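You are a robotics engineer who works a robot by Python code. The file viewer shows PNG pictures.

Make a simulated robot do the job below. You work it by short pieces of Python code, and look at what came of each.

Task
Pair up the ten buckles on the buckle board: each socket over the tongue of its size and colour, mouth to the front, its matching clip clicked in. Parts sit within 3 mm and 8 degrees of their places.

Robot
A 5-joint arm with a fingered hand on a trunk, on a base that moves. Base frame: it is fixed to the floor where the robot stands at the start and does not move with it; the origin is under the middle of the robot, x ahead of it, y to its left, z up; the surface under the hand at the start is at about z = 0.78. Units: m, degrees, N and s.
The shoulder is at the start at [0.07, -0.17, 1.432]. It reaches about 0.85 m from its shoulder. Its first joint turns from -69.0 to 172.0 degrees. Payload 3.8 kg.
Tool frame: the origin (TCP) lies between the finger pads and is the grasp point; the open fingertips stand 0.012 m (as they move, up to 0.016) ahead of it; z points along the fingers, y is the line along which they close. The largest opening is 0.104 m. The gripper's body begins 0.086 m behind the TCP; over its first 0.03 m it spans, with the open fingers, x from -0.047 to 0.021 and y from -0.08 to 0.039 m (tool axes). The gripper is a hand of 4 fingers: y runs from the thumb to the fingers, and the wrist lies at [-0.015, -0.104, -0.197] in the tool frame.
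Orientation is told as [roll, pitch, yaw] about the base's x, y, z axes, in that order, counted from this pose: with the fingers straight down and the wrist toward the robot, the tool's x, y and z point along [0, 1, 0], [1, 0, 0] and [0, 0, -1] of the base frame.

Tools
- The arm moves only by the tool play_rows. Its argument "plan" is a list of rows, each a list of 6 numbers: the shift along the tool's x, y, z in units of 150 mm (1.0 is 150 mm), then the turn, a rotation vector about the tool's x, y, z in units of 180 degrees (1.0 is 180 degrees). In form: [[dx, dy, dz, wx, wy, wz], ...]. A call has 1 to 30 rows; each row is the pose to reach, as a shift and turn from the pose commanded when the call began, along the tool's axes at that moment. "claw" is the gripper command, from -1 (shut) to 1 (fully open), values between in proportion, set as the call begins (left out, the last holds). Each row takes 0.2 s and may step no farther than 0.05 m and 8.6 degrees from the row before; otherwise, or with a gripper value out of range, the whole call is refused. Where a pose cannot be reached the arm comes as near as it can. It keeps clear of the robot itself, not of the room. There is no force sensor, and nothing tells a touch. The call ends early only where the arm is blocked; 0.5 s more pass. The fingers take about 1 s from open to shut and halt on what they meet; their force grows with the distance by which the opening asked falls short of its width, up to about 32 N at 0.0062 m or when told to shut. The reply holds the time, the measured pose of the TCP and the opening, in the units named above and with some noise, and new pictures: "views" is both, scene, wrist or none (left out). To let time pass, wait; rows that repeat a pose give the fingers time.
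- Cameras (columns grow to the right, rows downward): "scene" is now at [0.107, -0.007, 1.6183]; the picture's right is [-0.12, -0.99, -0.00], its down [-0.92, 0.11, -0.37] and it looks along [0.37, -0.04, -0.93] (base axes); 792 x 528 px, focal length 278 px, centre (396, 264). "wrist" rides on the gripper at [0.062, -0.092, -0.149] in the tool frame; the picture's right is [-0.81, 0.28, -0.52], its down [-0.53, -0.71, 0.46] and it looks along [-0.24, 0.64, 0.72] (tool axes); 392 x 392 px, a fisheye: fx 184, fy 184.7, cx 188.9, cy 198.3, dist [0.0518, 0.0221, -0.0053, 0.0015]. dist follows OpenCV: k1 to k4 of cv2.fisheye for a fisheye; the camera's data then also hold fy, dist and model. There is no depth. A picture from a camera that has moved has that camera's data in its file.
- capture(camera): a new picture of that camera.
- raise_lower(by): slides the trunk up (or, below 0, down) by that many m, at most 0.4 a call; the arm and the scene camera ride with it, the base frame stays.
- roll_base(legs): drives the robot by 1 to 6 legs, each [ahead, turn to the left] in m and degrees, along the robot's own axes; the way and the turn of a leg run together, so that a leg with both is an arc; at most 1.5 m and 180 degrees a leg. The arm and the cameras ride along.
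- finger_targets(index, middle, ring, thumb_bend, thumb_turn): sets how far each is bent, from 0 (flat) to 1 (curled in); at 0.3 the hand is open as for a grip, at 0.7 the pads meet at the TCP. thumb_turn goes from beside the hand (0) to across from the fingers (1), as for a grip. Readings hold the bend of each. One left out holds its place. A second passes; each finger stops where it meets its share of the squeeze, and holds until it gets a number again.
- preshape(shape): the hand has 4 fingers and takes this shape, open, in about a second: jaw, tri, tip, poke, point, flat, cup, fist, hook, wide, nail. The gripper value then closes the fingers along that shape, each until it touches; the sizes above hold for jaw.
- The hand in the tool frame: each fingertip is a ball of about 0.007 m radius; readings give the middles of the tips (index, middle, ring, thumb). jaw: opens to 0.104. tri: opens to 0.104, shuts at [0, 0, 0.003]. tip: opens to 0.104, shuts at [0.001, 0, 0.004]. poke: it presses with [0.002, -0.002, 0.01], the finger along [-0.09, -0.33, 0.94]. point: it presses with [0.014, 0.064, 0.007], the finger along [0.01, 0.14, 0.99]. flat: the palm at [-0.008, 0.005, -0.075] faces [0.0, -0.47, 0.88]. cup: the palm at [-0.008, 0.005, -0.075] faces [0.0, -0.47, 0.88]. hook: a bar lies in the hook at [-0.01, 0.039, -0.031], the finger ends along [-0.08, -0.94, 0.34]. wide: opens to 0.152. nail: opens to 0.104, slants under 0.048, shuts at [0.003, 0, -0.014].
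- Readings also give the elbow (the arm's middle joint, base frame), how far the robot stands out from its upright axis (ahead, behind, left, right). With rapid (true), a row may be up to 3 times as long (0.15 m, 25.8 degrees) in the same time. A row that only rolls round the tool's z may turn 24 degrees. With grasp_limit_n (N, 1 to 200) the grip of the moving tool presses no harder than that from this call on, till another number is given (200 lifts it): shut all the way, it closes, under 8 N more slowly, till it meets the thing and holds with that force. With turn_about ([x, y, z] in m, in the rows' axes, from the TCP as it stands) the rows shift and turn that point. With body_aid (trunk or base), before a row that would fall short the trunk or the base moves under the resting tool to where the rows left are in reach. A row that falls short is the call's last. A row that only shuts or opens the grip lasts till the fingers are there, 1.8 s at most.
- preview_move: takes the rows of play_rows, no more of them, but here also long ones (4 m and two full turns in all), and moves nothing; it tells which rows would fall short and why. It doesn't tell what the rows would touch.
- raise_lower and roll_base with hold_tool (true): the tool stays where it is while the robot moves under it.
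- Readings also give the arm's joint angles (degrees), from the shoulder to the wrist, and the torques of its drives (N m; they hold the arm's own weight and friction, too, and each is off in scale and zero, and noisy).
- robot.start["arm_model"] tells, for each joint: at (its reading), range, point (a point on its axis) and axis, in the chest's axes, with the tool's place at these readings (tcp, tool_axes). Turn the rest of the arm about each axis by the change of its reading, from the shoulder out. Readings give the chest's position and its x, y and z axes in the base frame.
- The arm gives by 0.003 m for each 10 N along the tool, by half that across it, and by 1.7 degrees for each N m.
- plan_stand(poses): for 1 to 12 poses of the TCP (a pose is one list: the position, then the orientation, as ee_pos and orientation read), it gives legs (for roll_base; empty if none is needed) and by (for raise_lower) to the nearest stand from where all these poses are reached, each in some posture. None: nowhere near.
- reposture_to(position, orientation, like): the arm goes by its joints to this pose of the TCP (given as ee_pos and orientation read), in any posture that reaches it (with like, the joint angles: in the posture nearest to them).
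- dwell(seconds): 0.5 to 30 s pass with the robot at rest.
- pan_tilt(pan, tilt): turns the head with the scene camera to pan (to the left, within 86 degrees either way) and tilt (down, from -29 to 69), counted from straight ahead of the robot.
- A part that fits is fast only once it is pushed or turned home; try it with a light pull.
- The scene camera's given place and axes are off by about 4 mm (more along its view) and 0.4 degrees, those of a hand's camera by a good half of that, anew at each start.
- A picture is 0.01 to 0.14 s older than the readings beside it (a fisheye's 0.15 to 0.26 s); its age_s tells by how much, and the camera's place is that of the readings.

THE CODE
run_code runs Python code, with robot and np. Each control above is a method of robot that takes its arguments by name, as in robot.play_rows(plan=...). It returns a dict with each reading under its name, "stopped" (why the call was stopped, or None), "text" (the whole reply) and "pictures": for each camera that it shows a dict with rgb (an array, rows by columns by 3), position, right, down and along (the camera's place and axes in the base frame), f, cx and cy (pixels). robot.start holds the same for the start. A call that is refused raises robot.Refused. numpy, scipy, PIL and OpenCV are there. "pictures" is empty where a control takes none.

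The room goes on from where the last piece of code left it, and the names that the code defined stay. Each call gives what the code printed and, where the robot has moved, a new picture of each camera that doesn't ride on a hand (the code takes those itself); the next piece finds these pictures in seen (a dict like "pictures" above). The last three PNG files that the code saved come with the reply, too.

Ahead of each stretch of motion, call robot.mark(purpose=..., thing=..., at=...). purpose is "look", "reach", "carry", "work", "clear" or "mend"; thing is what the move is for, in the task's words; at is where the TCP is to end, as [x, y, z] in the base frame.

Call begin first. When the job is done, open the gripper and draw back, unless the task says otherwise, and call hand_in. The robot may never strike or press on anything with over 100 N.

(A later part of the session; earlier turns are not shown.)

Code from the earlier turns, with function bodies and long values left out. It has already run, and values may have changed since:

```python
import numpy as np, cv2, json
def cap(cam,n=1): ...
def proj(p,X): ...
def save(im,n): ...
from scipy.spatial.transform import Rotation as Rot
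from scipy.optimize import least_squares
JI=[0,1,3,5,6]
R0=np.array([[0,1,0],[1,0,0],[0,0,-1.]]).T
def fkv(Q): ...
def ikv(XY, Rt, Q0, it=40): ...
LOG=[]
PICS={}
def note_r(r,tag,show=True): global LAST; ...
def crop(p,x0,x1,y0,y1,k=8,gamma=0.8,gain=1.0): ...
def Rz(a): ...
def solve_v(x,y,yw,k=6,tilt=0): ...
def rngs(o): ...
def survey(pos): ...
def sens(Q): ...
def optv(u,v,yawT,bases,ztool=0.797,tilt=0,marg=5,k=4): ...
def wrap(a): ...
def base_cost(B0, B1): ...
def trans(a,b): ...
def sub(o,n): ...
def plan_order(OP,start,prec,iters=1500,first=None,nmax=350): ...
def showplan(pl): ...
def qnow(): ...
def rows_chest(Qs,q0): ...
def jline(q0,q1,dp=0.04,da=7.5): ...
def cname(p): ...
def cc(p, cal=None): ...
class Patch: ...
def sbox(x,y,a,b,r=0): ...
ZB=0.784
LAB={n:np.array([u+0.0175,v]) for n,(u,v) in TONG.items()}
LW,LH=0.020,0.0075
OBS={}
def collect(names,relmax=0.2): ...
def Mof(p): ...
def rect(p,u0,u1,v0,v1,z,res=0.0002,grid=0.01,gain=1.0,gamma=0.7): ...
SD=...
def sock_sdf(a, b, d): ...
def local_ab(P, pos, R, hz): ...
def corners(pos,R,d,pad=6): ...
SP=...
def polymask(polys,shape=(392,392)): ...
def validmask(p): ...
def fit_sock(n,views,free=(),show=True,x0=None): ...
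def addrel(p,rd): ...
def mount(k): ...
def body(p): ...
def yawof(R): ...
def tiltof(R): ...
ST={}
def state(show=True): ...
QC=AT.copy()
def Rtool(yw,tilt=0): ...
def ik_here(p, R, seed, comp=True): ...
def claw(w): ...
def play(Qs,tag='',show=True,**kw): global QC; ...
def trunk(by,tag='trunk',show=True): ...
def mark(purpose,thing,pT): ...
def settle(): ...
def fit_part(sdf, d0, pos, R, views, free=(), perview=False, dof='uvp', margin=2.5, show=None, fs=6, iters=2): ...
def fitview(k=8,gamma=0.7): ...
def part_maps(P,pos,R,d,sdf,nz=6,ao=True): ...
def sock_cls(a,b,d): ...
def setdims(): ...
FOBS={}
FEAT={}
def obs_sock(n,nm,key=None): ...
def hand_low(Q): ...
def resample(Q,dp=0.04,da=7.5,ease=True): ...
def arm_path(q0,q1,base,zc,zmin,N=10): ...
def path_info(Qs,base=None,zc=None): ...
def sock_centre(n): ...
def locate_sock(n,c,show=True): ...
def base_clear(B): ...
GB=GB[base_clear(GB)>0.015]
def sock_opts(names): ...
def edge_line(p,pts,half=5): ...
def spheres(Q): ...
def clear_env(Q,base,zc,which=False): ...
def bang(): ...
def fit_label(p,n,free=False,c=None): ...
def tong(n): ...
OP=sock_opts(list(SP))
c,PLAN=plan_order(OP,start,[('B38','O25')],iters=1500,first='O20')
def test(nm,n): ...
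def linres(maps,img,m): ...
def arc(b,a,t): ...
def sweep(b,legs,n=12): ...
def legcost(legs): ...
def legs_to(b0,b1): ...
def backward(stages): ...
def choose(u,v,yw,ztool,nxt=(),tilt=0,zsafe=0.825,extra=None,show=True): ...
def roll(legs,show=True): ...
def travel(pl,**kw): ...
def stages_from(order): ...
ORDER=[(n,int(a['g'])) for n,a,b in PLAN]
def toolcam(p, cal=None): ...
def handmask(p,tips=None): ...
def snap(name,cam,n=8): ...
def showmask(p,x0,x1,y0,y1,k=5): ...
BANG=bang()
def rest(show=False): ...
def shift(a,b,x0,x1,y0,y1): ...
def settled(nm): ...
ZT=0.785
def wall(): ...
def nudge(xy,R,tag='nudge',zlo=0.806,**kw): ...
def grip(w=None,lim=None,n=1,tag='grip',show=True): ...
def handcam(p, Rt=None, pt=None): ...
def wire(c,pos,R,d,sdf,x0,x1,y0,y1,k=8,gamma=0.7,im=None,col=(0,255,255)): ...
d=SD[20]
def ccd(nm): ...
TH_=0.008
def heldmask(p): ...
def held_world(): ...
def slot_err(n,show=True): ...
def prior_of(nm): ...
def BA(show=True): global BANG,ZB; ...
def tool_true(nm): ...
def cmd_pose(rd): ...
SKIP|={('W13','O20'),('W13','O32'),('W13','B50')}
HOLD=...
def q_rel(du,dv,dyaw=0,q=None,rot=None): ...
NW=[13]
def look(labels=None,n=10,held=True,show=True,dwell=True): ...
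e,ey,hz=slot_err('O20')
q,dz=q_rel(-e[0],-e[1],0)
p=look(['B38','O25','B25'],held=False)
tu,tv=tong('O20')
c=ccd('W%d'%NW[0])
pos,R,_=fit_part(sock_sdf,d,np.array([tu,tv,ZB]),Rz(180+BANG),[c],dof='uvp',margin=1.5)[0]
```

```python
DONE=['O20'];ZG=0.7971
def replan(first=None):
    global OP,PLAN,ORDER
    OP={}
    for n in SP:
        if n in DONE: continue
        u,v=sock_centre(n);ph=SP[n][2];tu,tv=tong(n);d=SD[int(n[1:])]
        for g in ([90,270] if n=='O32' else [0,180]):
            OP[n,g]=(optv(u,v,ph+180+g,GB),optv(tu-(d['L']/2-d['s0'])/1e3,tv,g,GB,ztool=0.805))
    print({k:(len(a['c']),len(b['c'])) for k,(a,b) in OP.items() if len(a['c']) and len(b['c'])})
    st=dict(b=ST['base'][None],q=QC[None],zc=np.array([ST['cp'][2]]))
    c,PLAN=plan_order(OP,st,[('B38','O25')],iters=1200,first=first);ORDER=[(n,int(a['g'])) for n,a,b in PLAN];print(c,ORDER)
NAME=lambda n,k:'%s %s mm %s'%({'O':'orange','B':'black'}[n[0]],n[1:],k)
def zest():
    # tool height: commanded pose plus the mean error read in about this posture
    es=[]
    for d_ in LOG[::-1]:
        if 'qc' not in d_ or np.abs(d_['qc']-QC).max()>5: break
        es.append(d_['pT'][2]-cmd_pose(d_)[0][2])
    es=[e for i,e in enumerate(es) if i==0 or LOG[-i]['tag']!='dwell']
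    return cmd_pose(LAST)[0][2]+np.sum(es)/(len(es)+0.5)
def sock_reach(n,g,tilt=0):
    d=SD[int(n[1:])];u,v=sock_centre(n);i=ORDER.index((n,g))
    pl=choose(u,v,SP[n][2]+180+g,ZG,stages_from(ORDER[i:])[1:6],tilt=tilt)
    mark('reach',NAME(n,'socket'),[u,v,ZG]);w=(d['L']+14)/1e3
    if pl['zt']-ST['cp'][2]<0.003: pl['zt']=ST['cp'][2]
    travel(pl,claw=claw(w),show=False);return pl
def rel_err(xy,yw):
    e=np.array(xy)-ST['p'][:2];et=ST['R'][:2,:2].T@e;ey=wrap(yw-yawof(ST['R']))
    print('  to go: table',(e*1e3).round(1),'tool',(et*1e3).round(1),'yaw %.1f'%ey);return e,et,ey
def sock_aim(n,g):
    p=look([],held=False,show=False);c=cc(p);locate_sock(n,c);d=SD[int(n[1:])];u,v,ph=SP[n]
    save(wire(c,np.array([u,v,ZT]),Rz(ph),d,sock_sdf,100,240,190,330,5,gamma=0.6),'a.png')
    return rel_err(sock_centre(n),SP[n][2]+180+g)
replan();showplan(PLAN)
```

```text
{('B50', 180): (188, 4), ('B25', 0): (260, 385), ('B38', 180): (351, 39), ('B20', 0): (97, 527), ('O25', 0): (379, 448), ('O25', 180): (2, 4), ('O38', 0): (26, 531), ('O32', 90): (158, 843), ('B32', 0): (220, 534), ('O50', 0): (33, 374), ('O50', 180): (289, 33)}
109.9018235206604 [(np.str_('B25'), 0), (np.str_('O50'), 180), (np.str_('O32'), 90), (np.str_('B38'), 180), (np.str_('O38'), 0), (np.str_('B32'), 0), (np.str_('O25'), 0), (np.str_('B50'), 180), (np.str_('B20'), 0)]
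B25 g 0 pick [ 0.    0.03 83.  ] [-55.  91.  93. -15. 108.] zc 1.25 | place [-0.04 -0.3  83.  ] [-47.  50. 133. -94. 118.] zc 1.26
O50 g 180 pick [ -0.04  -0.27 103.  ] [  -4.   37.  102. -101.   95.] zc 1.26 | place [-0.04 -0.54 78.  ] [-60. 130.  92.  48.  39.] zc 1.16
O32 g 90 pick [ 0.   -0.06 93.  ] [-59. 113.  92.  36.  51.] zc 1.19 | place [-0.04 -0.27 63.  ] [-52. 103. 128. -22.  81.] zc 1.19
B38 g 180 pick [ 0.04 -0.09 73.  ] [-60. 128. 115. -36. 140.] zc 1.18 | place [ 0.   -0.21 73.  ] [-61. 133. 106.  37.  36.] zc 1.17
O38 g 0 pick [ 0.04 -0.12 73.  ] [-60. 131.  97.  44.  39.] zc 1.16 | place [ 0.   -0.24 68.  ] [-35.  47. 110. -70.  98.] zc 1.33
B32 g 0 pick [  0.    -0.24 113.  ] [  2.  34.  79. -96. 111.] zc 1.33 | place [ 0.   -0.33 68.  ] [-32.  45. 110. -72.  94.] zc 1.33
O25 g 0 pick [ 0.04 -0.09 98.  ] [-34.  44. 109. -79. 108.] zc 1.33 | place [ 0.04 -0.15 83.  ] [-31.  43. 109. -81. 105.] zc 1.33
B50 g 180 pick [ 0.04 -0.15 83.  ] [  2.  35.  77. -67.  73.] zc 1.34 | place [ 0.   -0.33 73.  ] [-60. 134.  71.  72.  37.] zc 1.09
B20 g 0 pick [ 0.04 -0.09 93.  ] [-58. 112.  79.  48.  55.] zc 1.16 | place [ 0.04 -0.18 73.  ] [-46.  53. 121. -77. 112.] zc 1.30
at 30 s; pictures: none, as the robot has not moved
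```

```python
n,g='B25',0
pl=sock_reach(n,g);print(ST['p'],ST['base']);e,et,ey=sock_aim(n,g)
```

```text
legs [[0.09, 12.5]] base first; base [-0.03  -0.057 95.703] q [-57.  87.  76.  -6. 115.] zc 1.254 lift 0.042 rows 11 low 0.825 wall 0.025 dz [ 0.65 -0.43  0.05  0.06  0.01]
roll [[0.09, 12.5]] t 33.1 
  tcp [353.2 154.2 846.1] yaw 12.62 tilt [0.03 0.12] | base [-27.9 -58.1  95.6] zc 1295.3 | err [0.2 0.3 0.9] [ 0.02 -0.1  -0.02]
  landed off [ 1.7 -1.3 -0.1]
[0.58832215 0.31980025 0.84032231] [-0.02811221 -0.05741794 95.64512375]
B25 slot [ 590.   330.4 -117.7] centre [584.4 319.7] rms 4.8
  to go: table [-3.8 -0.1] tool [ 3.3 -1.9] yaw 0.3
at 36 s; pictures: scene, a.png
```

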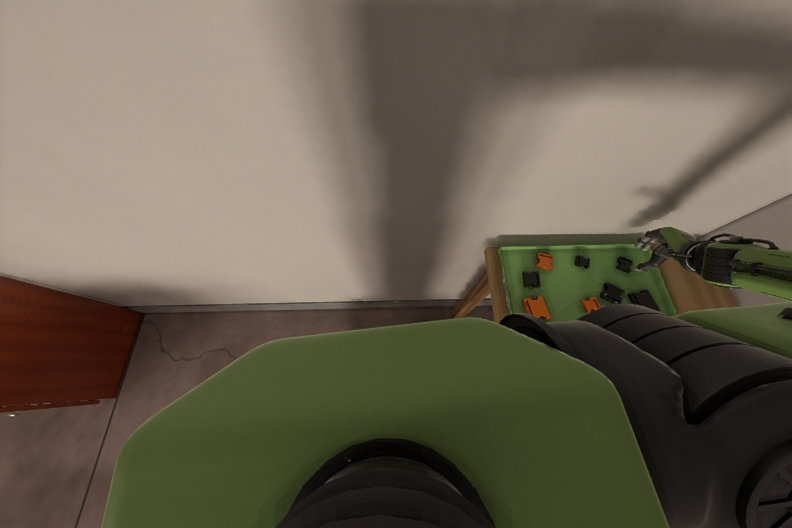

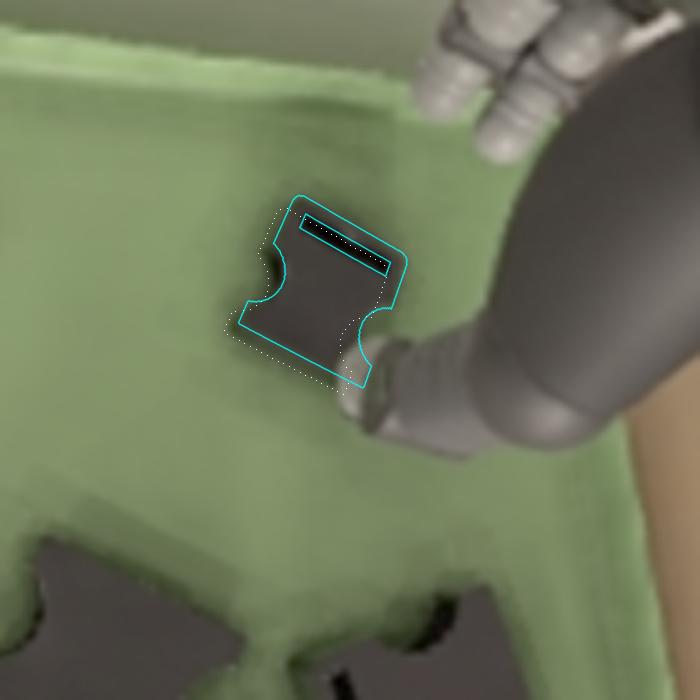

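```python
def descend(e,ey,zg=None,thr=(0.0012,0.002,1.5),et=None):
    zg=ZG if zg is None else zg
    if abs(et[0])>thr[0] or abs(et[1])>thr[1] or abs(ey)>thr[2]:
        q,dz=q_rel(e[0],e[1],ey);assert ST['p'][2]+dz>0.815,dz;play([q],'nudge',show=False)
    trunk(zg-zest());print('  zest %.4f'%zest())
def quick(x0=120,x1=230,y0=190,y1=300,k=5):
    p=cap('wrist',3);p['read']=LAST;save(crop(p,x0,x1,y0,y1,k,gamma=0.6),'a.png');return p
descend(e,ey,et=et);p=quick()
```

```text
trunk -0.0407 t 37.9 w 0.0501 dq [ 0.   0.2 -0.3  0.3  0.2] tq [3.08, 9.2, -2.14, -0.37, 0.06] 
  tcp [584.8 318.5 795.7] yaw 62.46 tilt [ 0.07 -0.02] | base [-27.5 -57.1  95.6] zc 1254.3 | err [1.6 0.9 0.3] [0.08 0.05 0.02]
  zest 0.7961
at 38 s; pictures: scene, a.png
```

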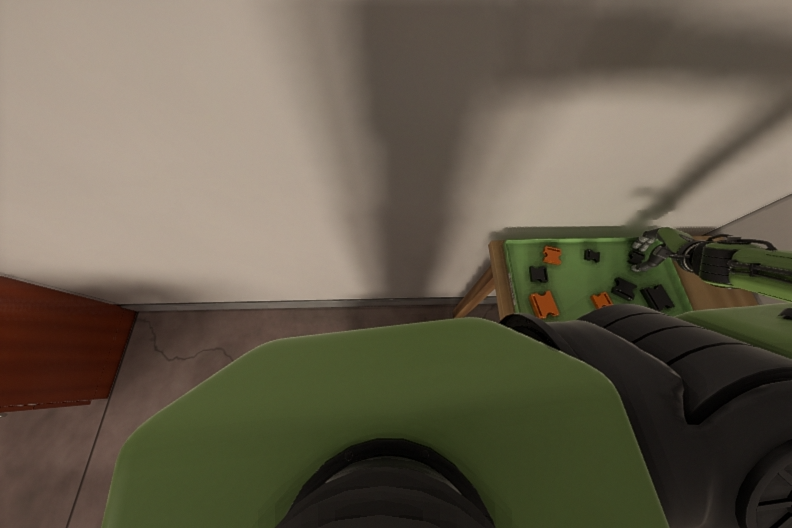

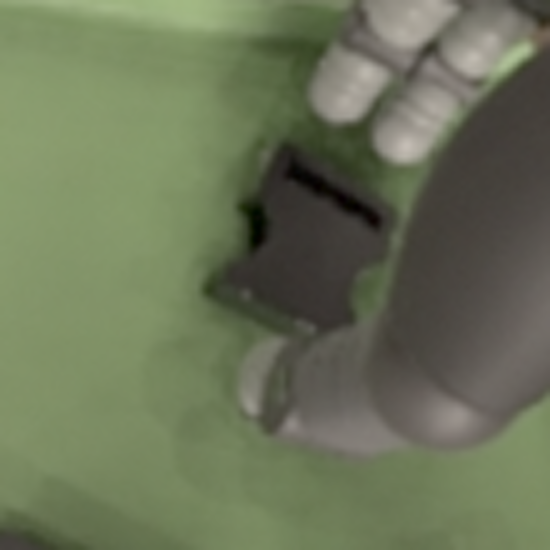

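```python
def fit_held(sdf,d0,pos,R,views,prior,margin=1.5,iters=3,fs=6,ao='air'):
    Ps=[]
    for c in views:
        P=Patch(c,corners(pos,R,d0));P.valid=validmask(c)[P.y0:P.y1,P.x0:P.x1];Ps.append(P)
    un=lambda x:(pos+x[:3]/1e3,Rz(float(x[3]))@R@Rot.from_rotvec([x[4],x[5],0],degrees=True).as_matrix(),d0)
    x=np.zeros(6)
    for it in range(iters):
        for P in Ps: P.m=P.valid&(part_maps(P,*un(x),sdf)[1]<max(margin+(1.5 if it<iters-1 else 0),1.3*P.px*1e3))
        def f(x):
            r=np.concatenate([linres(part_maps(P,*un(x),sdf,ao=ao)[0],P.img,P.m)[0].ravel() for P in Ps]);f.r=r
            return np.r_[np.sign(r)*fs*np.sqrt(2*(np.sqrt(1+(r/fs)**2)-1)),40*np.array(prior(*un(x)[:2]))]
        sol=least_squares(lambda y:f(y-100),x+100,diff_step=4e-4,max_nfev=15,xtol=2e-5,ftol=1e-4);x=sol.x-100
    f(x);fit_part.Ps=Ps;fit_part.un=lambda i:un(x);fit_part.sdf=sdf;fit_part.rms=np.sqrt((f.r**2).mean());fit_held.pr=np.array(prior(*un(x)[:2]))
    return un(x)[:2]
def tips_hand(): return np.array(LAST['fingertips'])@R0.T
def sock_held(n,g,views,pen=1.7):
    d=SD[int(n[1:])];T=tips_hand();fi=T[:2].mean(0);th=T[3];Rn=Rz(180.-g)
    back=fi if g==0 else th
    pos0=np.array([back[0]+(-1 if g==0 else 1)*(7-pen+6.2)/1e3,0,-0.0105])
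    def prior(pos,R):
        l=R.T@(back-pos)*1e3;m=R.T@((th if g==0 else fi)-pos)*1e3;eu=Rot.from_matrix(Rn.T@R).as_euler('xyz',degrees=True)
        return [(l[0]+6.2+7-pen)/0.6,(l[2]-min(7.0,d['h']*0.62))/1.5,(m[2]-d['h']/2)/2.0,eu[0]/4,eu[2]/3]
    pos,R=fit_held(sock_sdf,d,pos0,Rn,[handcam(p) for p in views],prior)
    HOLD.update(pos=pos,R=R);eu=Rot.from_matrix(Rn.T@R).as_euler('xyz',degrees=True)
    print('held',(pos*1e3).round(1),'roll,pitch,yaw',eu.round(1),'rms %.1f'%fit_part.rms,'prior',fit_held.pr.round(1),'tips',(T[[0,1,3]]*1e3).round(1).tolist())
    ims=[]
    for p in views:
        c=handcam(p);uv=proj(c,np.array([0,0,-0.003])).round().astype(int);h,k=(40,6) if cname(p)=='wrist' else (20,12);bx=(uv[0]-h,uv[0]+h,uv[1]-h,uv[1]+h)
        ims.append(np.concatenate([wire(c,pos,R,d,sock_sdf,*bx,k,gamma=0.55),crop(p,*bx,k,gamma=0.55)],0))
    save(np.concatenate(ims,1),'a.png')
def scene_mask(p):
    # hide what the thumb and the fingers cover in a scene picture
    c=handcam(p);T=np.array(p['read']['fingertips'])@R0.T;m=np.zeros((528,792),np.uint8)
    chains=[[(T[3],0.0075),(T[3]+[-0.012,0,0.025],0.012),(np.array([-0.045,0,0.07]),0.022)]]+[[(t+[0.002,0,0.004],0.006),(t+[0.014,0,0.025],0.009),(np.array([0.05,t[1],0.06]),0.011)] for t in T[:2]]
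    chains.append([(np.array([-0.092,0.062,0.149]),0.028),(np.array([-0.09,-0.01,0.17]),0.045)]);chains.append([(np.array([0.02,-0.012,0.075]),0.04),(np.array([-0.09,-0.015,0.17]),0.05)])
    for ch in chains:
        for (a,ra),(b,rb) in zip(ch[:-1],ch[1:]):
            for t in np.linspace(0,1,15):
                X=a*(1-t)+b*t;uv=proj(c,X);r=(ra*(1-t)+rb*t)*c['f']/((X-c['position'])@c['along']);cv2.circle(m,(int(uv[0]*16),int(uv[1]*16)),int(r*16),1,-1,8,4)
    return m>0
def sock_lift(n,g,lim=12):
    grip(None,lim,n=3,show=False);print('w',LAST['gripper_width'],LAST['joint torques'])
    d=SD[int(n[1:])];tu,tv=tong(n);off=(d['L']/2-6.2)/1e3;i=ORDER.index((n,g))
    pl=choose(tu-off,tv,BANG+g,ZB+0.0115,stages_from(ORDER[i:])[2:7],zsafe=0.822)
    mark('carry',NAME(n,'socket'),[tu-off,tv,ZB+0.0115]);trunk(pl['zt']-ST['cp'][2],show=False)
    NW[0]+=1;w=snap('W%d'%NW[0],'wrist',12);w['mask']=heldmask(w);s_=snap('S%d'%NW[0],'scene',3);s_['mask']=scene_mask(s_)
    print('w',LAST['gripper_width']);return pl,w,s_
pl,w,s_=sock_lift(n,g);sock_held(n,g,[w]);sock_held(n,g,[w,s_])
```

```text
w 0.0307 [3.04, 9.07, 0.53, -2.1, -0.07, -0.33, 0.08]
legs [[-0.255, -10.0]] base first; base [-0.025 -0.312 85.642] q [-47.  50. 135. -97. 120.] zc 1.254 lift 0.039 rows 11 low 0.822 wall 0.166 dz [-0.19  1.34 -0.62 -0.2   0.08]
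w 0.0306
held [ 9.1  0.4 -9.4] roll,pitch,yaw [-1.  -6.4 -1.3] rms 5.9 prior [ 0.8 -0.1 -1.3 -0.3 -0.4] tips [[20.8, 8.3, -4.2], [20.7, -8.7, -4.7], [-23.9, -0.2, -3.2]]
held [ 9.2  0.5 -9.6] roll,pitch,yaw [-1.2 -6.4 -1.3] rms 5.9 prior [ 0.9  0.  -1.2 -0.3 -0.4] tips [[20.8, 8.3, -4.2], [20.7, -8.7, -4.7], [-23.9, -0.2, -3.2]]
at 41 s; pictures: scene, a.png
```

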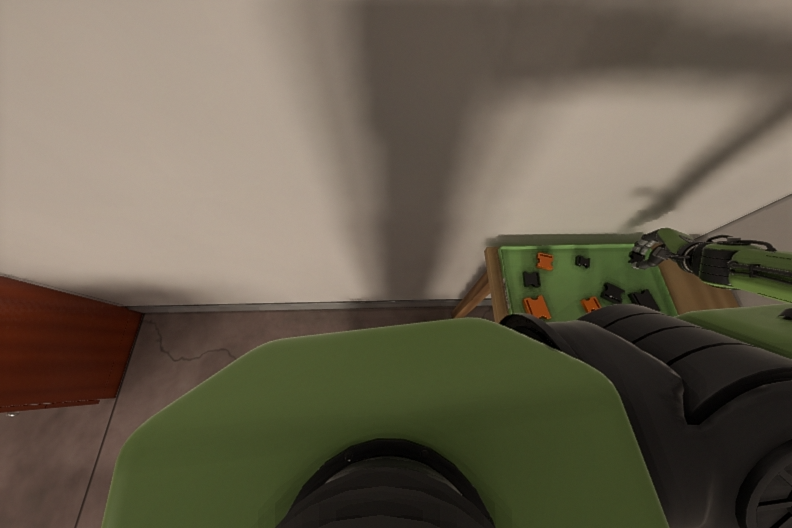

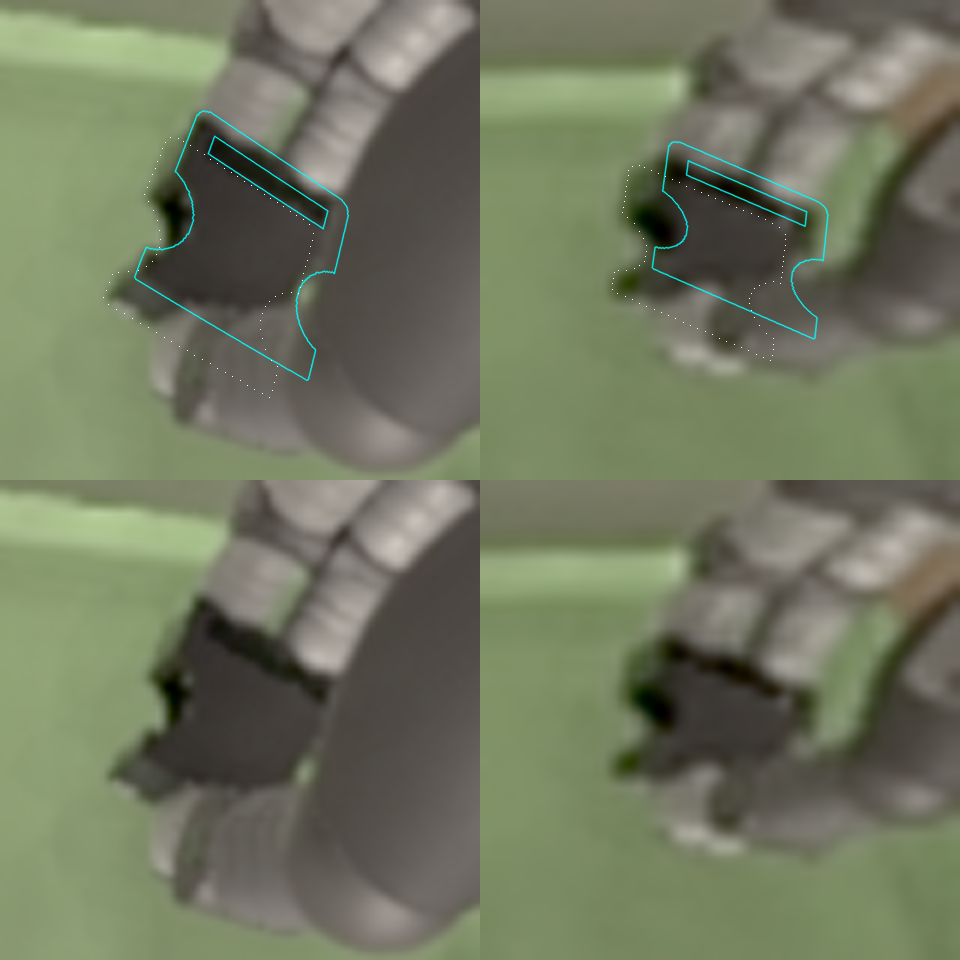

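```python
def fit_held(sdf,d0,pos,R,views,prior,margin=1.5,iters=3,fs=6,ao='air',excl=None):
    Ps=[]
    for c in views:
        P=Patch(c,corners(pos,R,d0));P.valid=validmask(c)[P.y0:P.y1,P.x0:P.x1];Ps.append(P)
    un=lambda x:(pos+x[:3]/1e3,Rz(float(x[3]))@R@Rot.from_rotvec([x[4],x[5],0],degrees=True).as_matrix(),d0)
    x=np.zeros(6)
    for it in range(iters):
        for P in Ps:
            P.m=P.valid&(part_maps(P,*un(x),sdf)[1]<max(margin+(1.5 if it<iters-1 else 0),1.3*P.px*1e3))
            if excl and it>0:
                a,b=local_ab(P,un(x)[0],un(x)[1],d0['h']/1e3);P.m&=~excl(P.down(a,False),P.down(b,False))
        def f(x):
            r=np.concatenate([linres(part_maps(P,*un(x),sdf,ao=ao)[0],P.img,P.m)[0].ravel() for P in Ps]);f.r=r
            return np.r_[np.sign(r)*fs*np.sqrt(2*(np.sqrt(1+(r/fs)**2)-1)),40*np.array(prior(*un(x)[:2]))]
        sol=least_squares(lambda y:f(y-100),x+100,diff_step=4e-4,max_nfev=15,xtol=2e-5,ftol=1e-4);x=sol.x-100
    f(x);fit_part.Ps=Ps;fit_part.un=lambda i:un(x);fit_part.sdf=sdf;fit_part.rms=np.sqrt((f.r**2).mean());fit_held.pr=np.array(prior(*un(x)[:2]))
    return un(x)[:2]
def sock_held(n,g,views,pen=3.0,pic=True):
    d=SD[int(n[1:])];T=np.array(views[0]['read']['fingertips'])@R0.T;fi=T[:2].mean(0);th=T[3];Rn=Rz(180.-g)
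    back=fi if g==0 else th
    pos0=np.array([back[0]+(-1 if g==0 else 1)*(7-pen+6.6)/1e3,0,-0.0108])
    def prior(pos,R):
        l=R.T@(back-pos)*1e3;m=R.T@((th if g==0 else fi)-pos)*1e3;eu=Rot.from_matrix(Rn.T@R).as_euler('xyz',degrees=True)
        return [(l[0]+6.2+7-pen)/0.7,(l[2]-7.3)/1.0,(m[2]-d['h']/2)/2.0,eu[0]/4,eu[2]/3]
    excl=(lambda a,b:(a<-3.0)&(np.abs(b)<17)) if g==0 else (lambda a,b:(a>d['L']-6.2-5)&(np.abs(b)<17))
    pos,R=fit_held(sock_sdf,d,pos0,Rn,[handcam(p) for p in views],prior,excl=excl)
    HOLD.update(pos=pos,R=R);eu=Rot.from_matrix(Rn.T@R).as_euler('xyz',degrees=True)
    print('held',(pos*1e3).round(1),'roll,pitch,yaw',eu.round(1),'rms %.1f'%fit_part.rms,'prior',fit_held.pr.round(1),'tips',(T[[0,1,3]]*1e3).round(1).tolist())
    ims=[]
    for p in views:
        c=handcam(p);uv=proj(c,np.array([0,0,-0.003])).round().astype(int);h,k=(40,5) if cname(p)=='wrist' else (20,10);bx=(uv[0]-h,uv[0]+h,uv[1]-h,uv[1]+h)
        ims+=[wire(c,pos,R,d,sock_sdf,*bx,k,gamma=0.55),crop(p,*bx,k,gamma=0.55)]
    if pic: save(np.concatenate(ims,1),'a.png')
def sock_carry(n,g,pl,clear=0.0035):
    ey=wrap(np.degrees(np.arctan2(HOLD['R'][1,0],HOLD['R'][0,0]))-(180-g));pl['yw']=BANG+g-ey
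    xy=tong(n)-(Rz(pl['yw'])@HOLD['pos'])[:2];pl['u'],pl['v']=xy
    travel(pl,show=False)
    if pl['order']=='arm':
        q,z=ik_here(xy,Rtool(pl['yw']),QC,comp=False);play([q],'nudge',show=False)
    trunk(ZB+TH_+clear-HOLD['pos'][2]+0.001-zest(),show=False)
sock_held(n,g,[w]);sock_held(n,g,[w,s_],pic=False)
sock_carry(n,g,pl)
p=look([k for k in LAB if k not in DONE and k!=n]);p['mask']=heldmask(p);sock_held(n,g,[p]);slot_err(n)
save(crop(p,0,392,0,392,2),'b.png')
```

```text
held [ 10.3  -0.4 -10.5] roll,pitch,yaw [ 0.  -5.6 -1. ] rms 3.5 prior [ 0.6 -0.2 -0.6  0.  -0.3] tips [[20.8, 8.3, -4.2], [20.7, -8.7, -4.7], [-23.9, -0.2, -3.2]]
held [ 10.4  -0.4 -10.7] roll,pitch,yaw [ 0.1 -5.6 -1.1] rms 3.8 prior [ 0.7 -0.1 -0.5  0.  -0.4] tips [[20.8, 8.3, -4.2], [20.7, -8.7, -4.7], [-23.9, -0.2, -3.2]]
roll [[-0.255, -10.0]] t 42.9 
  tcp [644.  -53.3 835.1] yaw 51.74 tilt [-0.08 -0.02] | base [ -26.7 -307.2   84.9] zc 1293.5 | err [0.4 0.5 0.4] [ 0.06 -0.05  0.08]
  landed off [-1.6  4.9 -0.8]
W19 ['O25', 'B20', 'B38', 'O32'] [] tcp [ 385.1 -153.   817.4] yaw 1.75 -read [-0.  -0.3  0.1] -cmd [2.3 2.4 0.5]
held [ 10.5   0.1 -10.8] roll,pitch,yaw [-0.3 -5.2 -0.3] rms 4.0 prior [ 0.3 -0.  -0.3 -0.1 -0.1] tips [[21.0, 9.4, -4.7], [21.2, -9.6, -4.2], [-23.9, -0.2, -3.2]]
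  slot - tongue [2.48 1.09] yaw 1.03 bottom over board 13.6
at 48 s; pictures: scene, a.png, b.png
```

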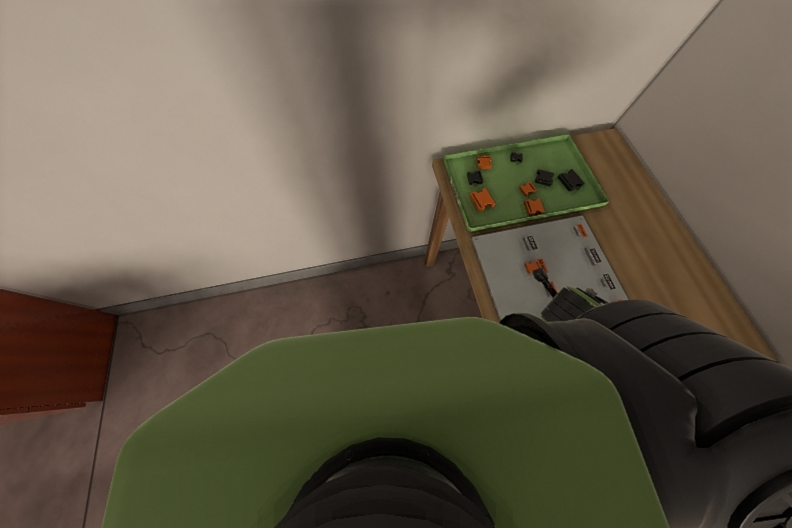

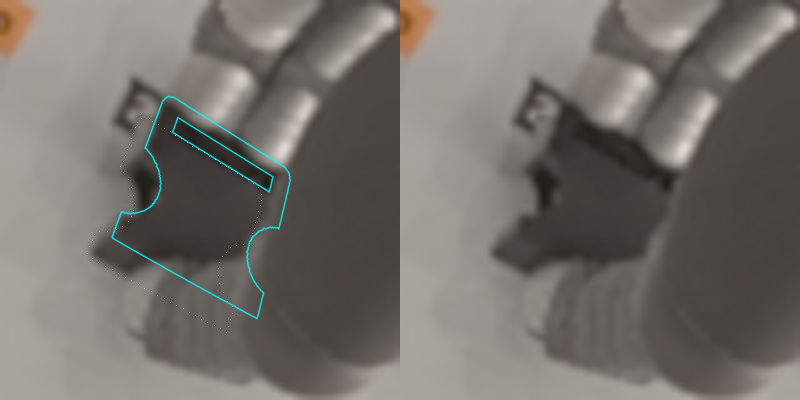

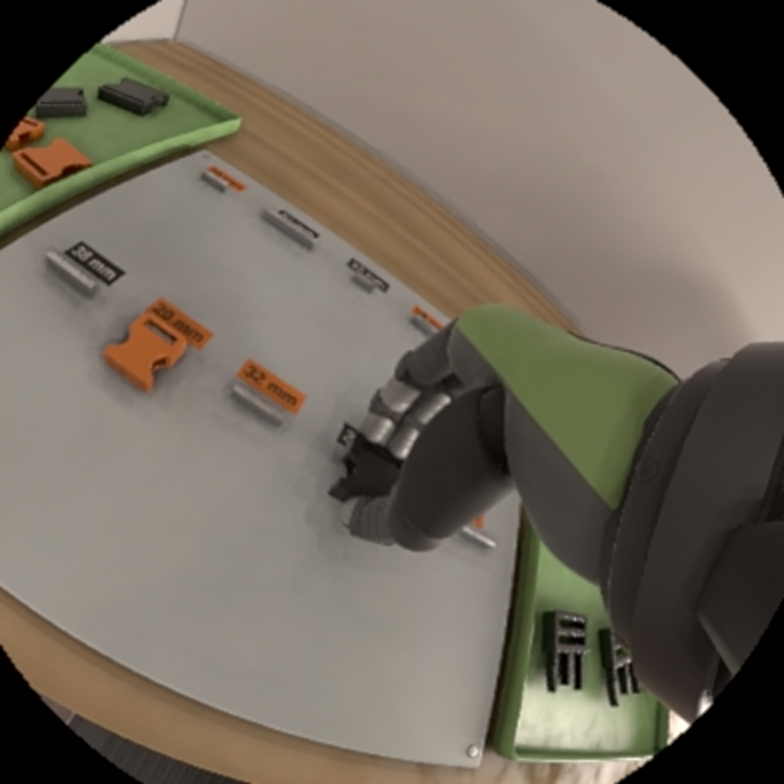

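```python
def raybox(P,lo,hi):
    with np.errstate(all='ignore'):
        t0=(lo-P.o)/P.d;t1=(hi-P.o)/P.d
    return np.maximum(t0,t1).min(-1)>np.minimum(t0,t1).max(-1)
def fit_label(p,n,free=False,c=None):
    c=cc(p) if c is None else c;u,v=LAB[n];ca,sa=np.cos(np.radians(BANG)),np.sin(np.radians(BANG))
    X=np.array([[u+a*0.012,v+b*0.025,ZB] for a in(-1,1) for b in(-1,1)])
    if ((X-c['position'])@c['along']).min()<0.03: return None
    uv=proj(c,X);h,w=c['rgb'].shape[:2]
    if uv.min()<1 or uv[:,0].max()>w-2 or uv[:,1].max()>h-2: return None
    P=Patch(c,X)
    if not P.ok: return None
    U,V=P.plane(ZB);U,V=ca*(U-u)+sa*(V-v),-sa*(U-u)+ca*(V-v);Ud,Vd=P.down(U,False),P.down(V,False)
    x=np.array([0,0,LH*1e3,LW*1e3]);s_=int(n[1:]);d=SD[s_];tu,tv=tong(n)
    for it in range(2):
        o=np.array([tu+x[0]/1e3,tv+x[1]/1e3,ZB]);e=0.9*P.px
        if n in p.get('done',()): occ=raybox(P,o+[-0.045,-d['W']/2e3-e,0],o+[0.0065+e,d['W']/2e3+e,d['h']/1e3+e])
        else: occ=raybox(P,o+[-0.002,-s_/2e3-e,0],o+[0.002+e,s_/2e3+e,0.008+e/2])
        valid=validmask(p)[P.y0:P.y1,P.x0:P.x1]&(P.down(occ*1.,False)<0.3)
        m0=(sbox(Ud-x[0]/1e3,Vd-x[1]/1e3,LH,LW)<max(0.0025,1.5*P.px));m=m0&valid;fr=m.sum()/max(1,m0.sum())
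        if m.sum()<25 or fr<0.5: return None
        def f(y):
            xx=np.r_[y-100,x[len(y):]]/1e3
            a=P.down(P.cov(sbox(U-xx[0],V-xx[1],xx[2],xx[3])));b=P.down(P.cov(sbox(U-xx[0]-0.0003,V-xx[1],0.0036,0.0168)))
            f.r,f.co=linres([np.ones_like(a),a,b],P.img,m);f.w=np.clip(1-1.6*b[m],0.15,1)[:,None] if f.w is None else f.w
            return (f.r*f.w).ravel()
        f.w=None;x0=x[:4 if free else 2];sol=least_squares(f,x0+100,diff_step=3e-4,max_nfev=25,loss='soft_l1',f_scale=8,xtol=2e-5);x[:len(x0)]=sol.x-100
        if np.abs(x[:2]).max()>12: return None
    f(sol.x);con=np.linalg.norm(f.co[1]);rel=np.sqrt((sol.fun**2).mean())/con
    return dict(uv=proj(c,np.array([u+(ca*x[0]-sa*x[1])/1e3,v+(sa*x[0]+ca*x[1])/1e3,ZB])),x=x,rel=rel,px=P.px,fr=fr,sig=0.1 if fr>0.88 else 0.2)
def snap(name,cam,n=8):
    p=cap(cam,n);p.pop('all');p['read']=LAST;p['done']=list(DONE);PICS[name]=p
    if cam=='wrist': p['mask']=handmask(p)
    return p
PICS['W16']['done']=['O20'];PICS['W19']['done']=['O20']
def obs_seated(n,nm):
    d=SD[int(n[1:])];tu,tv=tong(n);c=cc(PICS[nm]);pos=np.array([tu,tv,ZB]);R=Rz(180+BANG);X=corners(pos,R,d,0)
    if ((X-c['position'])@c['along']).min()<0.03: return
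    uv=proj(c,X).round().astype(int)
    if uv.min()<2 or uv.max()>389 or not validmask(c)[uv[:,1],uv[:,0]].all(): return
    pos,R,_=fit_part(sock_sdf,d,pos,R,[c],margin=1.5)[0]
    X=pos+R@np.array([d['L']/2-d['s0'],0,d['h']])/1e3;key='t'+n
    FOBS[nm,key]=dict(uv=proj(c,X),sig=0.2);FEAT.setdefault(key,X.copy());return True
def look(labels=None,n=10,held=True,show=True,dwell=True,skip=()):
    if dwell: rest()
    NW[0]+=1;nm='W%d'%NW[0];p=snap(nm,'wrist',n)
    if held: p['mask']=p['mask']|heldmask(p)
    got=[]
    for k in (labels if labels is not None else LAB):
        if k in skip: continue
        o=fit_label(p,k)
        if o and o['rel']<0.12 and np.abs(o['x'][:2]).max()<6: OBS[nm,k]=o;got.append(k)
    bad=BA(False) if got else []
    locate(nm,got,bad,show);return p
def locate(nm,got='',bad=(),show=True):
    ST['p'],ST['R']=tool_true(nm);ST['err']=ST['p']-cmd_pose(LAST)[0];ST['rerr']=Rot.from_matrix(ST['R']@cmd_pose(LAST)[1].T).as_rotvec(degrees=True);ST['nm']=nm
    if show: print(nm,got,[b for b in bad if b[0][0]==nm],'tcp',(ST['p']*1e3).round(1),'yaw %.2f'%yawof(ST['R']),'-read',((ST['p']-LAST['pT'])*1e3).round(1),'-cmd',(ST['err']*1e3).round(1))
SKIP|={(a,k) for a in('W14','W15','W16') for k in('O20','O32')}|{('W19','B25')}
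collect([k for k in dict.fromkeys(k[0] for k in OBS)],0.12)
print([(k[1],round(o['fr'],2),round(o['rel'],2)) for k,o in OBS.items() if k[0]=='W19'])
print(BA());print({n_:(v*1e3).round(1).tolist() for n_,v in LAB.items()})
locate('W19');sock_held(n,g,[p],pic=False);e,ey,hz=slot_err(n)
```

```text
[('O25', np.float64(0.63), np.float64(0.02)), ('B20', np.float64(0.72), np.float64(0.01)), ('B38', np.float64(0.94), np.float64(0.03)), ('O20', np.float64(0.7), np.float64(0.03)), ('O32', np.float64(0.96), np.float64(0.06))]
wrist [ 0.4  -1.53  2.39  1.53 -1.14  0.1 ] sd [0.65 0.57 0.6  1.34 1.24 1.2 ]
scene [ 4.51  2.4  -3.13  1.77 -4.61 -2.98] ZB 0.7929 +- 0.0008 BANG 0.41
S7:6:0.07:0.1 W8:6:0.06:0.6 S8:6:0.08:0.1 W12:5:0.07:0.9 S12:7:0.06:0.1 W13:4:0.04:1.1 W14:3:0.06:1.5 W15:3:0.02:0.9 W16:3:0.03:0.8 W19:5:0.03:0.4
[]
{'O25': [554.6, 51.3], 'B50': [554.7, -23.9], 'B20': [555.4, -96.9], 'O38': [556.3, -163.6], 'B32': [556.3, -236.6], 'B38': [409.6, 43.7], 'O20': [410.4, -23.3], 'O32': [410.8, -87.3], 'B25': [410.9, -153.6], 'O50': [411.7, -228.9]}
W19  [] tcp [ 385.1 -153.1  817.3] yaw 1.72 -read [-0.  -0.4  0. ] -cmd [2.3 2.3 0.4]
held [ 10.5   0.1 -10.8] roll,pitch,yaw [-0.3 -5.2 -0.4] rms 4.0 prior [ 0.4 -0.  -0.4 -0.1 -0.1] tips [[21.0, 9.4, -4.7], [21.2, -9.6, -4.2], [-23.9, -0.2, -3.2]]
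  slot - tongue [2.25 1.08] yaw 0.95 bottom over board 13.7
at 48 s; pictures: none, as the robot has not moved
```

```python
def sock_align(n,tol=0.0005,tries=2):
    for i in range(tries):
        e,ey,hz=slot_err(n)
        if np.abs(e).max()<tol and abs(ey)*int(n[1:])<30: return
        lever=(ST['R']@R0.T@HOLD['pos']);dp=-e+(lever-Rz(float(-ey))@lever)[:2]
        q,dz=q_rel(dp[0],dp[1],-ey)
        if hz+dz<TH_+0.0012: trunk(TH_+0.003-hz-dz,show=False)
        play([q],'nudge',show=False);look(skip=[n])
    slot_err(n)
def sock_down(n,g):
    p0=PICS[ST['nm']];h0=HOLD['pos'].copy()
    trunk(ZB+max(0.0115,-h0[2]+0.0002)-ST['p'][2])
    p=look(skip=[n]);slot_err(n);p['mask']=heldmask(p)
    c=handcam(p);uv=proj(c,h0+HOLD['R']@np.array([0.004,0,SD[int(n[1:])]['h']/1e3])).round().astype(int)
    try: sh=shift(p0,p,uv[0]-9,uv[0]+9,uv[1]-8,uv[1]+10)[0]
    except Exception as ex: sh=np.array([9,9.])
    print('  in-hand shift px',sh,'w',LAST['gripper_width'])
    uv=proj(c,np.array([0,0,-0.003])).round().astype(int);bx=(uv[0]-40,uv[0]+40,uv[1]-40,uv[1]+40)
    save(np.concatenate([wire(handcam(a),h0,HOLD['R'],SD[int(n[1:])],sock_sdf,*bx,5,gamma=0.55) for a in(p0,p)]+[crop(p,*bx,5,gamma=0.55)],1),'a.png')
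    return np.linalg.norm(sh)
def sock_release(n,w=None):
    d=SD[int(n[1:])];mark('clear',NAME(n,'socket'),ST['p']);grip(w or (d['L']+14)/1e3,n=2,show=False)
    p=look(held=False,skip=[n]);c=ccd(ST['nm']);tu,tv=tong(n);p0=np.array([tu,tv,ZB])
    pos,R,_=fit_part(sock_sdf,d,p0,Rz(180+BANG),[c],dof='uvp',margin=1.5)[0];off=(pos-p0)[:2]*1e3;ya=wrap(np.degrees(np.arctan2(R[1,0],R[0,0]))-180-BANG)
    print('  seated off',off.round(2),'yaw %.1f rms %.1f'%(ya,fit_part.rms))
    uv=proj(c,p0+[-0.015,0,0.005]).round().astype(int);bx=(uv[0]-42,uv[0]+42,uv[1]-42,uv[1]+42)
    save(np.concatenate([wire(c,p0,Rz(180+BANG),d,sock_sdf,*bx,5,gamma=0.55),crop(p,*bx,5,gamma=0.55)],1),'b.png')
    if np.abs(off).max()<1.2 and abs(ya)<3 and n not in DONE: DONE.append(n)
sock_align(n)
if sock_down(n,g)<0.8: sock_release(n)
print(DONE)
```

```text
slot - tongue [2.25 1.08] yaw 0.95 bottom over board 13.7
W20 ['O25', 'B20', 'B38', 'O20', 'O32'] [] tcp [ 383.1 -153.6  818. ] yaw 0.68 -read [ 0.  -0.1  0.2] -cmd [ 2.5  2.7 -0.7]
  slot - tongue [0.22 0.45] yaw -0.09 bottom over board 14.4
trunk -0.0136 t 49.9 w 0.03 dq [-0.   0.5 -0.1  0.1  0.3] tq [-1.98, 5.67, 2.89, -0.21, 0.05] 
  tcp [ 383.5 -154.3  804.8] yaw 0.69 tilt [0.25 0.36] | base [ -26.8 -309.2   84.8] zc 1250.4 | err [2.9 1.9 1.4] [ 0.17 -0.36  0.25]
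W21 ['O25', 'B20', 'B38', 'O20', 'O32'] [] tcp [ 382.8 -154.4  804.6] yaw 0.68 -read [-0.7 -0.1 -0.3] -cmd [2.3 1.9 1. ]
  slot - tongue [-0.05 -0.34] yaw -0.08 bottom over board 0.9
  in-hand shift px [ 0.17 -1.13] w 0.03
['O20']
at 50 s; pictures: scene, a.png
```

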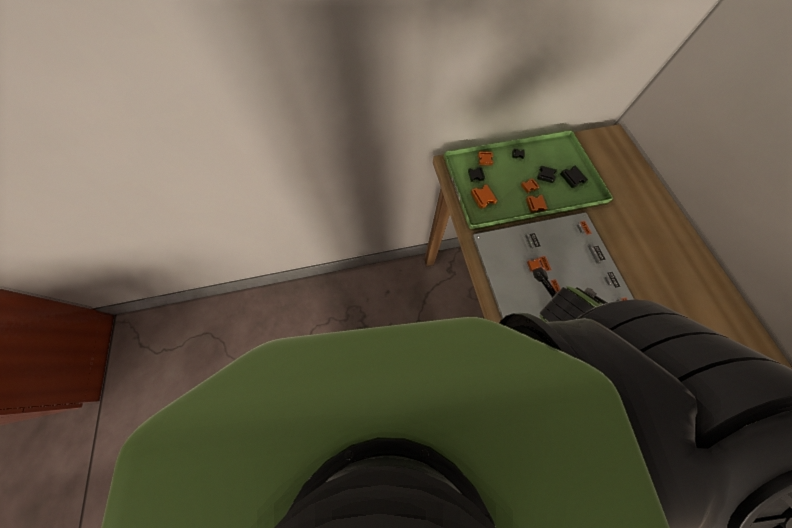

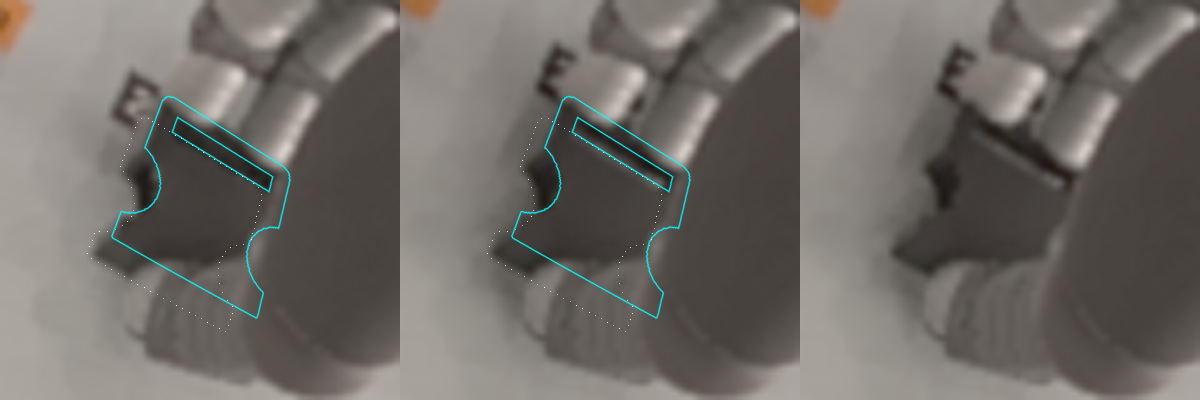

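```python
sock_release(n);print(DONE)
def sock_down(n,g):
    p0=PICS[ST['nm']];h0=HOLD['pos'].copy();R0h=HOLD['R'].copy();d=SD[int(n[1:])]
    trunk(ZB+max(0.0115,-h0[2]+0.0002)-ST['p'][2],show=False)
    p=look(skip=[n]);slot_err(n);p['mask']=heldmask(p);c=handcam(p)
    sock_held(n,g,[p],pic=False);top=np.array([0,0,d['h']/1e3])
    sh=proj(c,HOLD['pos']+HOLD['R']@top)-proj(c,h0+R0h@top);print('  in-hand shift px',sh.round(2),'w',LAST['gripper_width'],'tq',[LAST['joint torques'][i] for i in JI],'before',[p0['read']['joint torques'][i] for i in JI])
    uv=proj(c,np.array([0,0,-0.003])).round().astype(int);bx=(uv[0]-40,uv[0]+40,uv[1]-40,uv[1]+40)
    save(np.concatenate([wire(handcam(a),h0,R0h,d,sock_sdf,*bx,5,gamma=0.55) for a in(p0,p)]+[crop(p,*bx,5,gamma=0.55)],1),'a.png')
    return np.linalg.norm(sh)+max(0,ST['p'][2]+h0[2]-ZB-0.0035)*1e3
```

```text
W22 ['O25', 'B20', 'B38', 'O20', 'O32'] [] tcp [ 382.7 -154.4  804.3] yaw 0.72 -read [-0.6 -0.1 -0.3] -cmd [2.1 1.8 0.7]
  seated off [-0.33 -0.9 ] yaw -1.7 rms 3.7
['O20', 'B25']
at 52 s; pictures: scene, b.png
```

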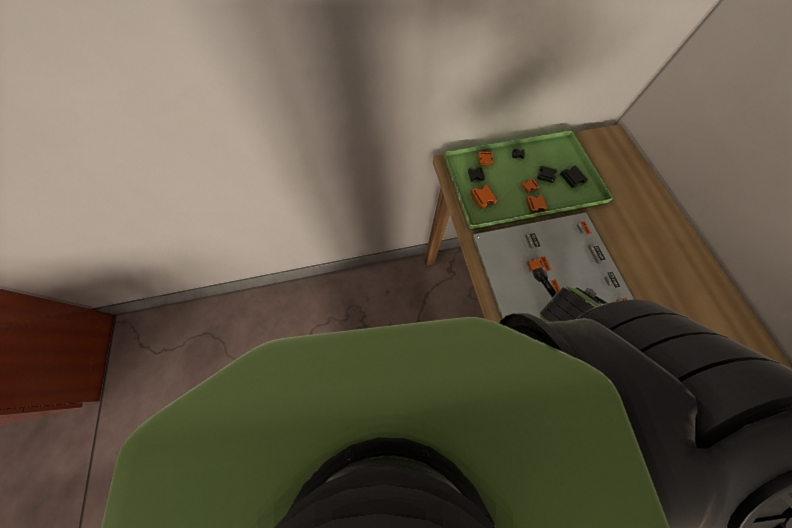

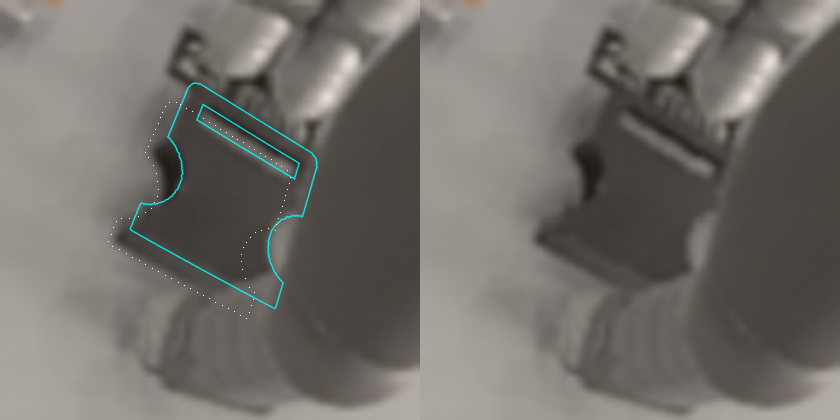

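```python
GS={'O32':[90],'O50':[0],'O25':[0]}
def replan(first=None):
    global OP,PLAN,ORDER
    OP={}
    for n in SP:
        if n in DONE: continue
        u,v=sock_centre(n);ph=SP[n][2];tu,tv=tong(n);d=SD[int(n[1:])]
        for g in GS.get(n,[0,180]):
            OP[n,g]=(optv(u,v,ph+180+g,GB),optv(tu-(d['L']/2-d['s0'])/1e3,tv,g,GB,ztool=0.805))
    st=dict(b=ST['base'][None],q=QC[None],zc=np.array([ST['cp'][2]]))
    c,PLAN=plan_order(OP,st,[('B38','O25')],iters=1200,first=first);ORDER=[(str(n),int(a['g'])) for n,a,b in PLAN];print(c,ORDER)
replan();showplan(PLAN)
```

```text
99.37961769104004 [('B38', 180), ('O50', 0), ('O32', 90), ('B20', 0), ('B32', 0), ('O25', 0), ('B50', 180), ('O38', 0)]
B38 g 180 pick [ 0.   -0.09 83.  ] [-59. 103. 105. -30. 122.] zc 1.23 | place [-0.04 -0.27 78.  ] [-60. 131.  92.  49.  39.] zc 1.16
O50 g 0 pick [-0.04 -0.18 88.  ] [-61. 130.  90.  50.  38.] zc 1.15 | place [-0.08 -0.27 58.  ] [-36.  48. 136. -90.  91.] zc 1.23
O32 g 90 pick [ 0.   -0.03 88.  ] [-58. 117.  97.  34.  51.] zc 1.18 | place [-0.04 -0.12 43.  ] [-55. 106. 128. -11.  67.] zc 1.19
B20 g 0 pick [ 0.04  0.03 78.  ] [-59. 120.  94.  39.  48.] zc 1.17 | place [-0.04 -0.24 73.  ] [-22.  40.  91. -64.  90.] zc 1.38
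B32 g 0 pick [ -0.04  -0.24 113.  ] [  3.  34.  66. -84. 110.] zc 1.38 | place [ 0.   -0.45 83.  ] [-24.  41.  95. -72. 100.] zc 1.37
O25 g 0 pick [ 0.   -0.18 98.  ] [-14.  38.  85. -70.  94.] zc 1.37 | place [ 0.   -0.27 88.  ] [-10.  38.  85. -76.  94.] zc 1.36
B50 g 180 pick [ 0.   -0.27 88.  ] [ 24.  36.  53. -64.  64.] zc 1.29 | place [ 0.   -0.33 73.  ] [-60. 134.  71.  72.  37.] zc 1.09
O38 g 0 pick [ 0.04 -0.18 78.  ] [-57. 130.  92.  49.  44.] zc 1.13 | place [ 0.04 -0.21 63.  ] [-41.  51. 126. -79. 100.] zc 1.28
at 52 s; pictures: none, as the robot has not moved
```

```python
n,g=ORDER[0]
pl=sock_reach(n,g);print(ST['p'],ST['base']);e,et,ey=sock_aim(n,g)
```

```text
legs [[0.165, 5.0]] base first; base [-0.019 -0.144 89.792] q [-61. 102.  95. -23. 128.] zc 1.234 lift 0.035 rows 9 low 0.825 wall 0.117 dz [ 0.44 -0.04 -0.03 -0.12  0.03]
roll [[0.165, 5.0]] t 55.3 
  tcp [374.8  49.1 839.2] yaw 6.23 tilt [0.24 0.31] | base [ -19.7 -144.3   90.4] zc 1286.3 | err [ 3.8  1.3 -0.4] [ 0.14 -0.28  0.21]
  landed off [-0.6  0.   0.6]
[0.52815426 0.23929257 0.84717032] [-0.01980332 -0.14308147 90.36540935]
B38 slot [519.  224.   59.1] centre [526.8 237.1] rms 4.5
  to go: table [-2.6 -1.1] tool [ 1.7 -2.2] yaw -0.4
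at 58 s; pictures: scene, a.png
```

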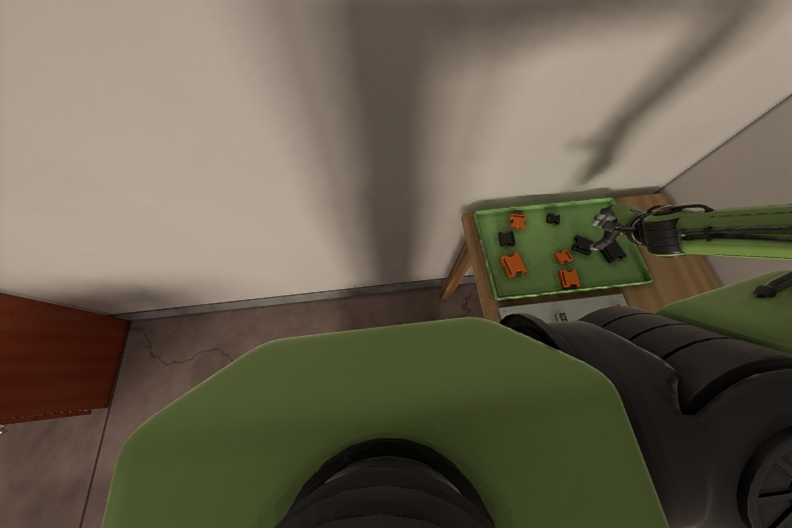

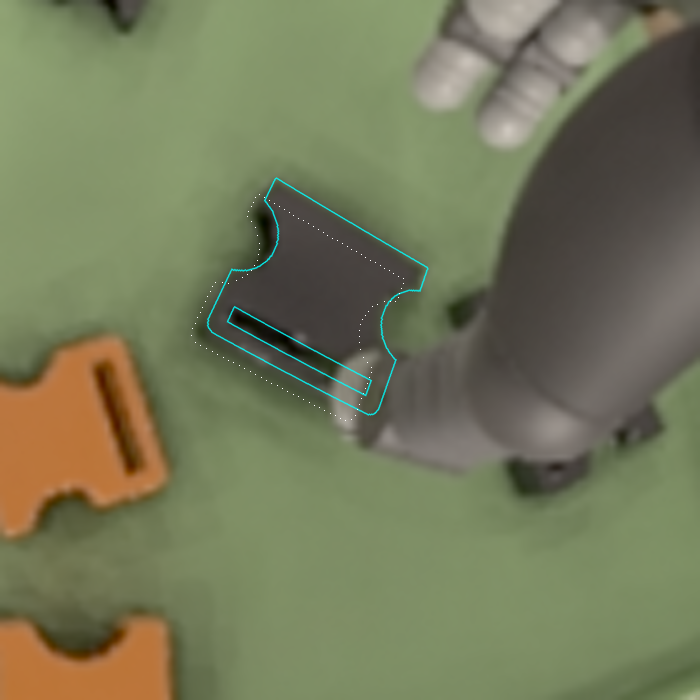

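```python
def resync():
    global QC
    P,R,pts,axs=fkv(QC);Jp=np.cross(axs[0],P[0]-pts[0]).T*np.pi/180;Jr=axs[0].T
    A=np.vstack([Jp/0.0009,Jr/0.1,np.eye(5)/0.14,np.eye(5)/0.5]);b=np.r_[ST['cR'].T@ST['err']/0.0009,ST['cR'].T@ST['rerr']/0.1,(qnow()-QC)/0.14,np.zeros(5)]
    QC=QC+np.linalg.lstsq(A,b,rcond=None)[0];LAST['qc']=QC.copy()
    pc,Rc=cmd_pose(LAST);ST['err']=ST['p']-pc;ST['rerr']=Rot.from_matrix(ST['R']@Rc.T).as_rotvec(degrees=True)
def travel(pl,**kw):
    if pl['zt']-ST['cp'][2]>0.003: trunk(pl['zt']-ST['cp'][2],show=False)
    def arm(q):
        resync();Qs=arm_path(QC,q,ST['base'],ST['cp'][2],pl['zsafe']);lo=ST['cp'][2]+hand_low(Qs).min()
        assert lo>pl['zsafe']-0.014 and clear_env(Qs,np.tile(ST['base'],(len(Qs),1)),ST['cp'][2]).min()>0.006,path_info(Qs)
        txt=robot.preview_move(plan=rows_chest(Qs[:30],QC))['text'];assert txt.startswith('every row'),txt
        play(Qs,'arm',**kw)
    if pl['order']=='arm': arm(pl['q'])
    if pl['legs']: roll(pl['legs'],False);print('  landed off',((ST['base']-pl['base'])*[1e3,1e3,1]).round(1))
    if pl['order']=='base':
        arm(ik_here([pl['u'],pl['v']],Rtool(pl['yw'],pl['tilt']),pl['q'],comp=False)[0])
descend(e,ey,et=et);p=quick()
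```

```text
trunk -0.0498 t 59.9 w 0.0558 dq [ 0.1  0.3 -0.1 -0.1 -0.1] tq [6.29, 7.14, -1.18, -0.44, -0.02] 
  tcp [527.1 240.  796.2] yaw 59.03 tilt [-0.21  0.29] | base [ -19.9 -143.3   90.4] zc 1236.5 | err [1.2 4.  0.6] [ 0.19 -0.31  0.2 ]
  zest 0.7967
at 60 s; pictures: scene, a.png
```

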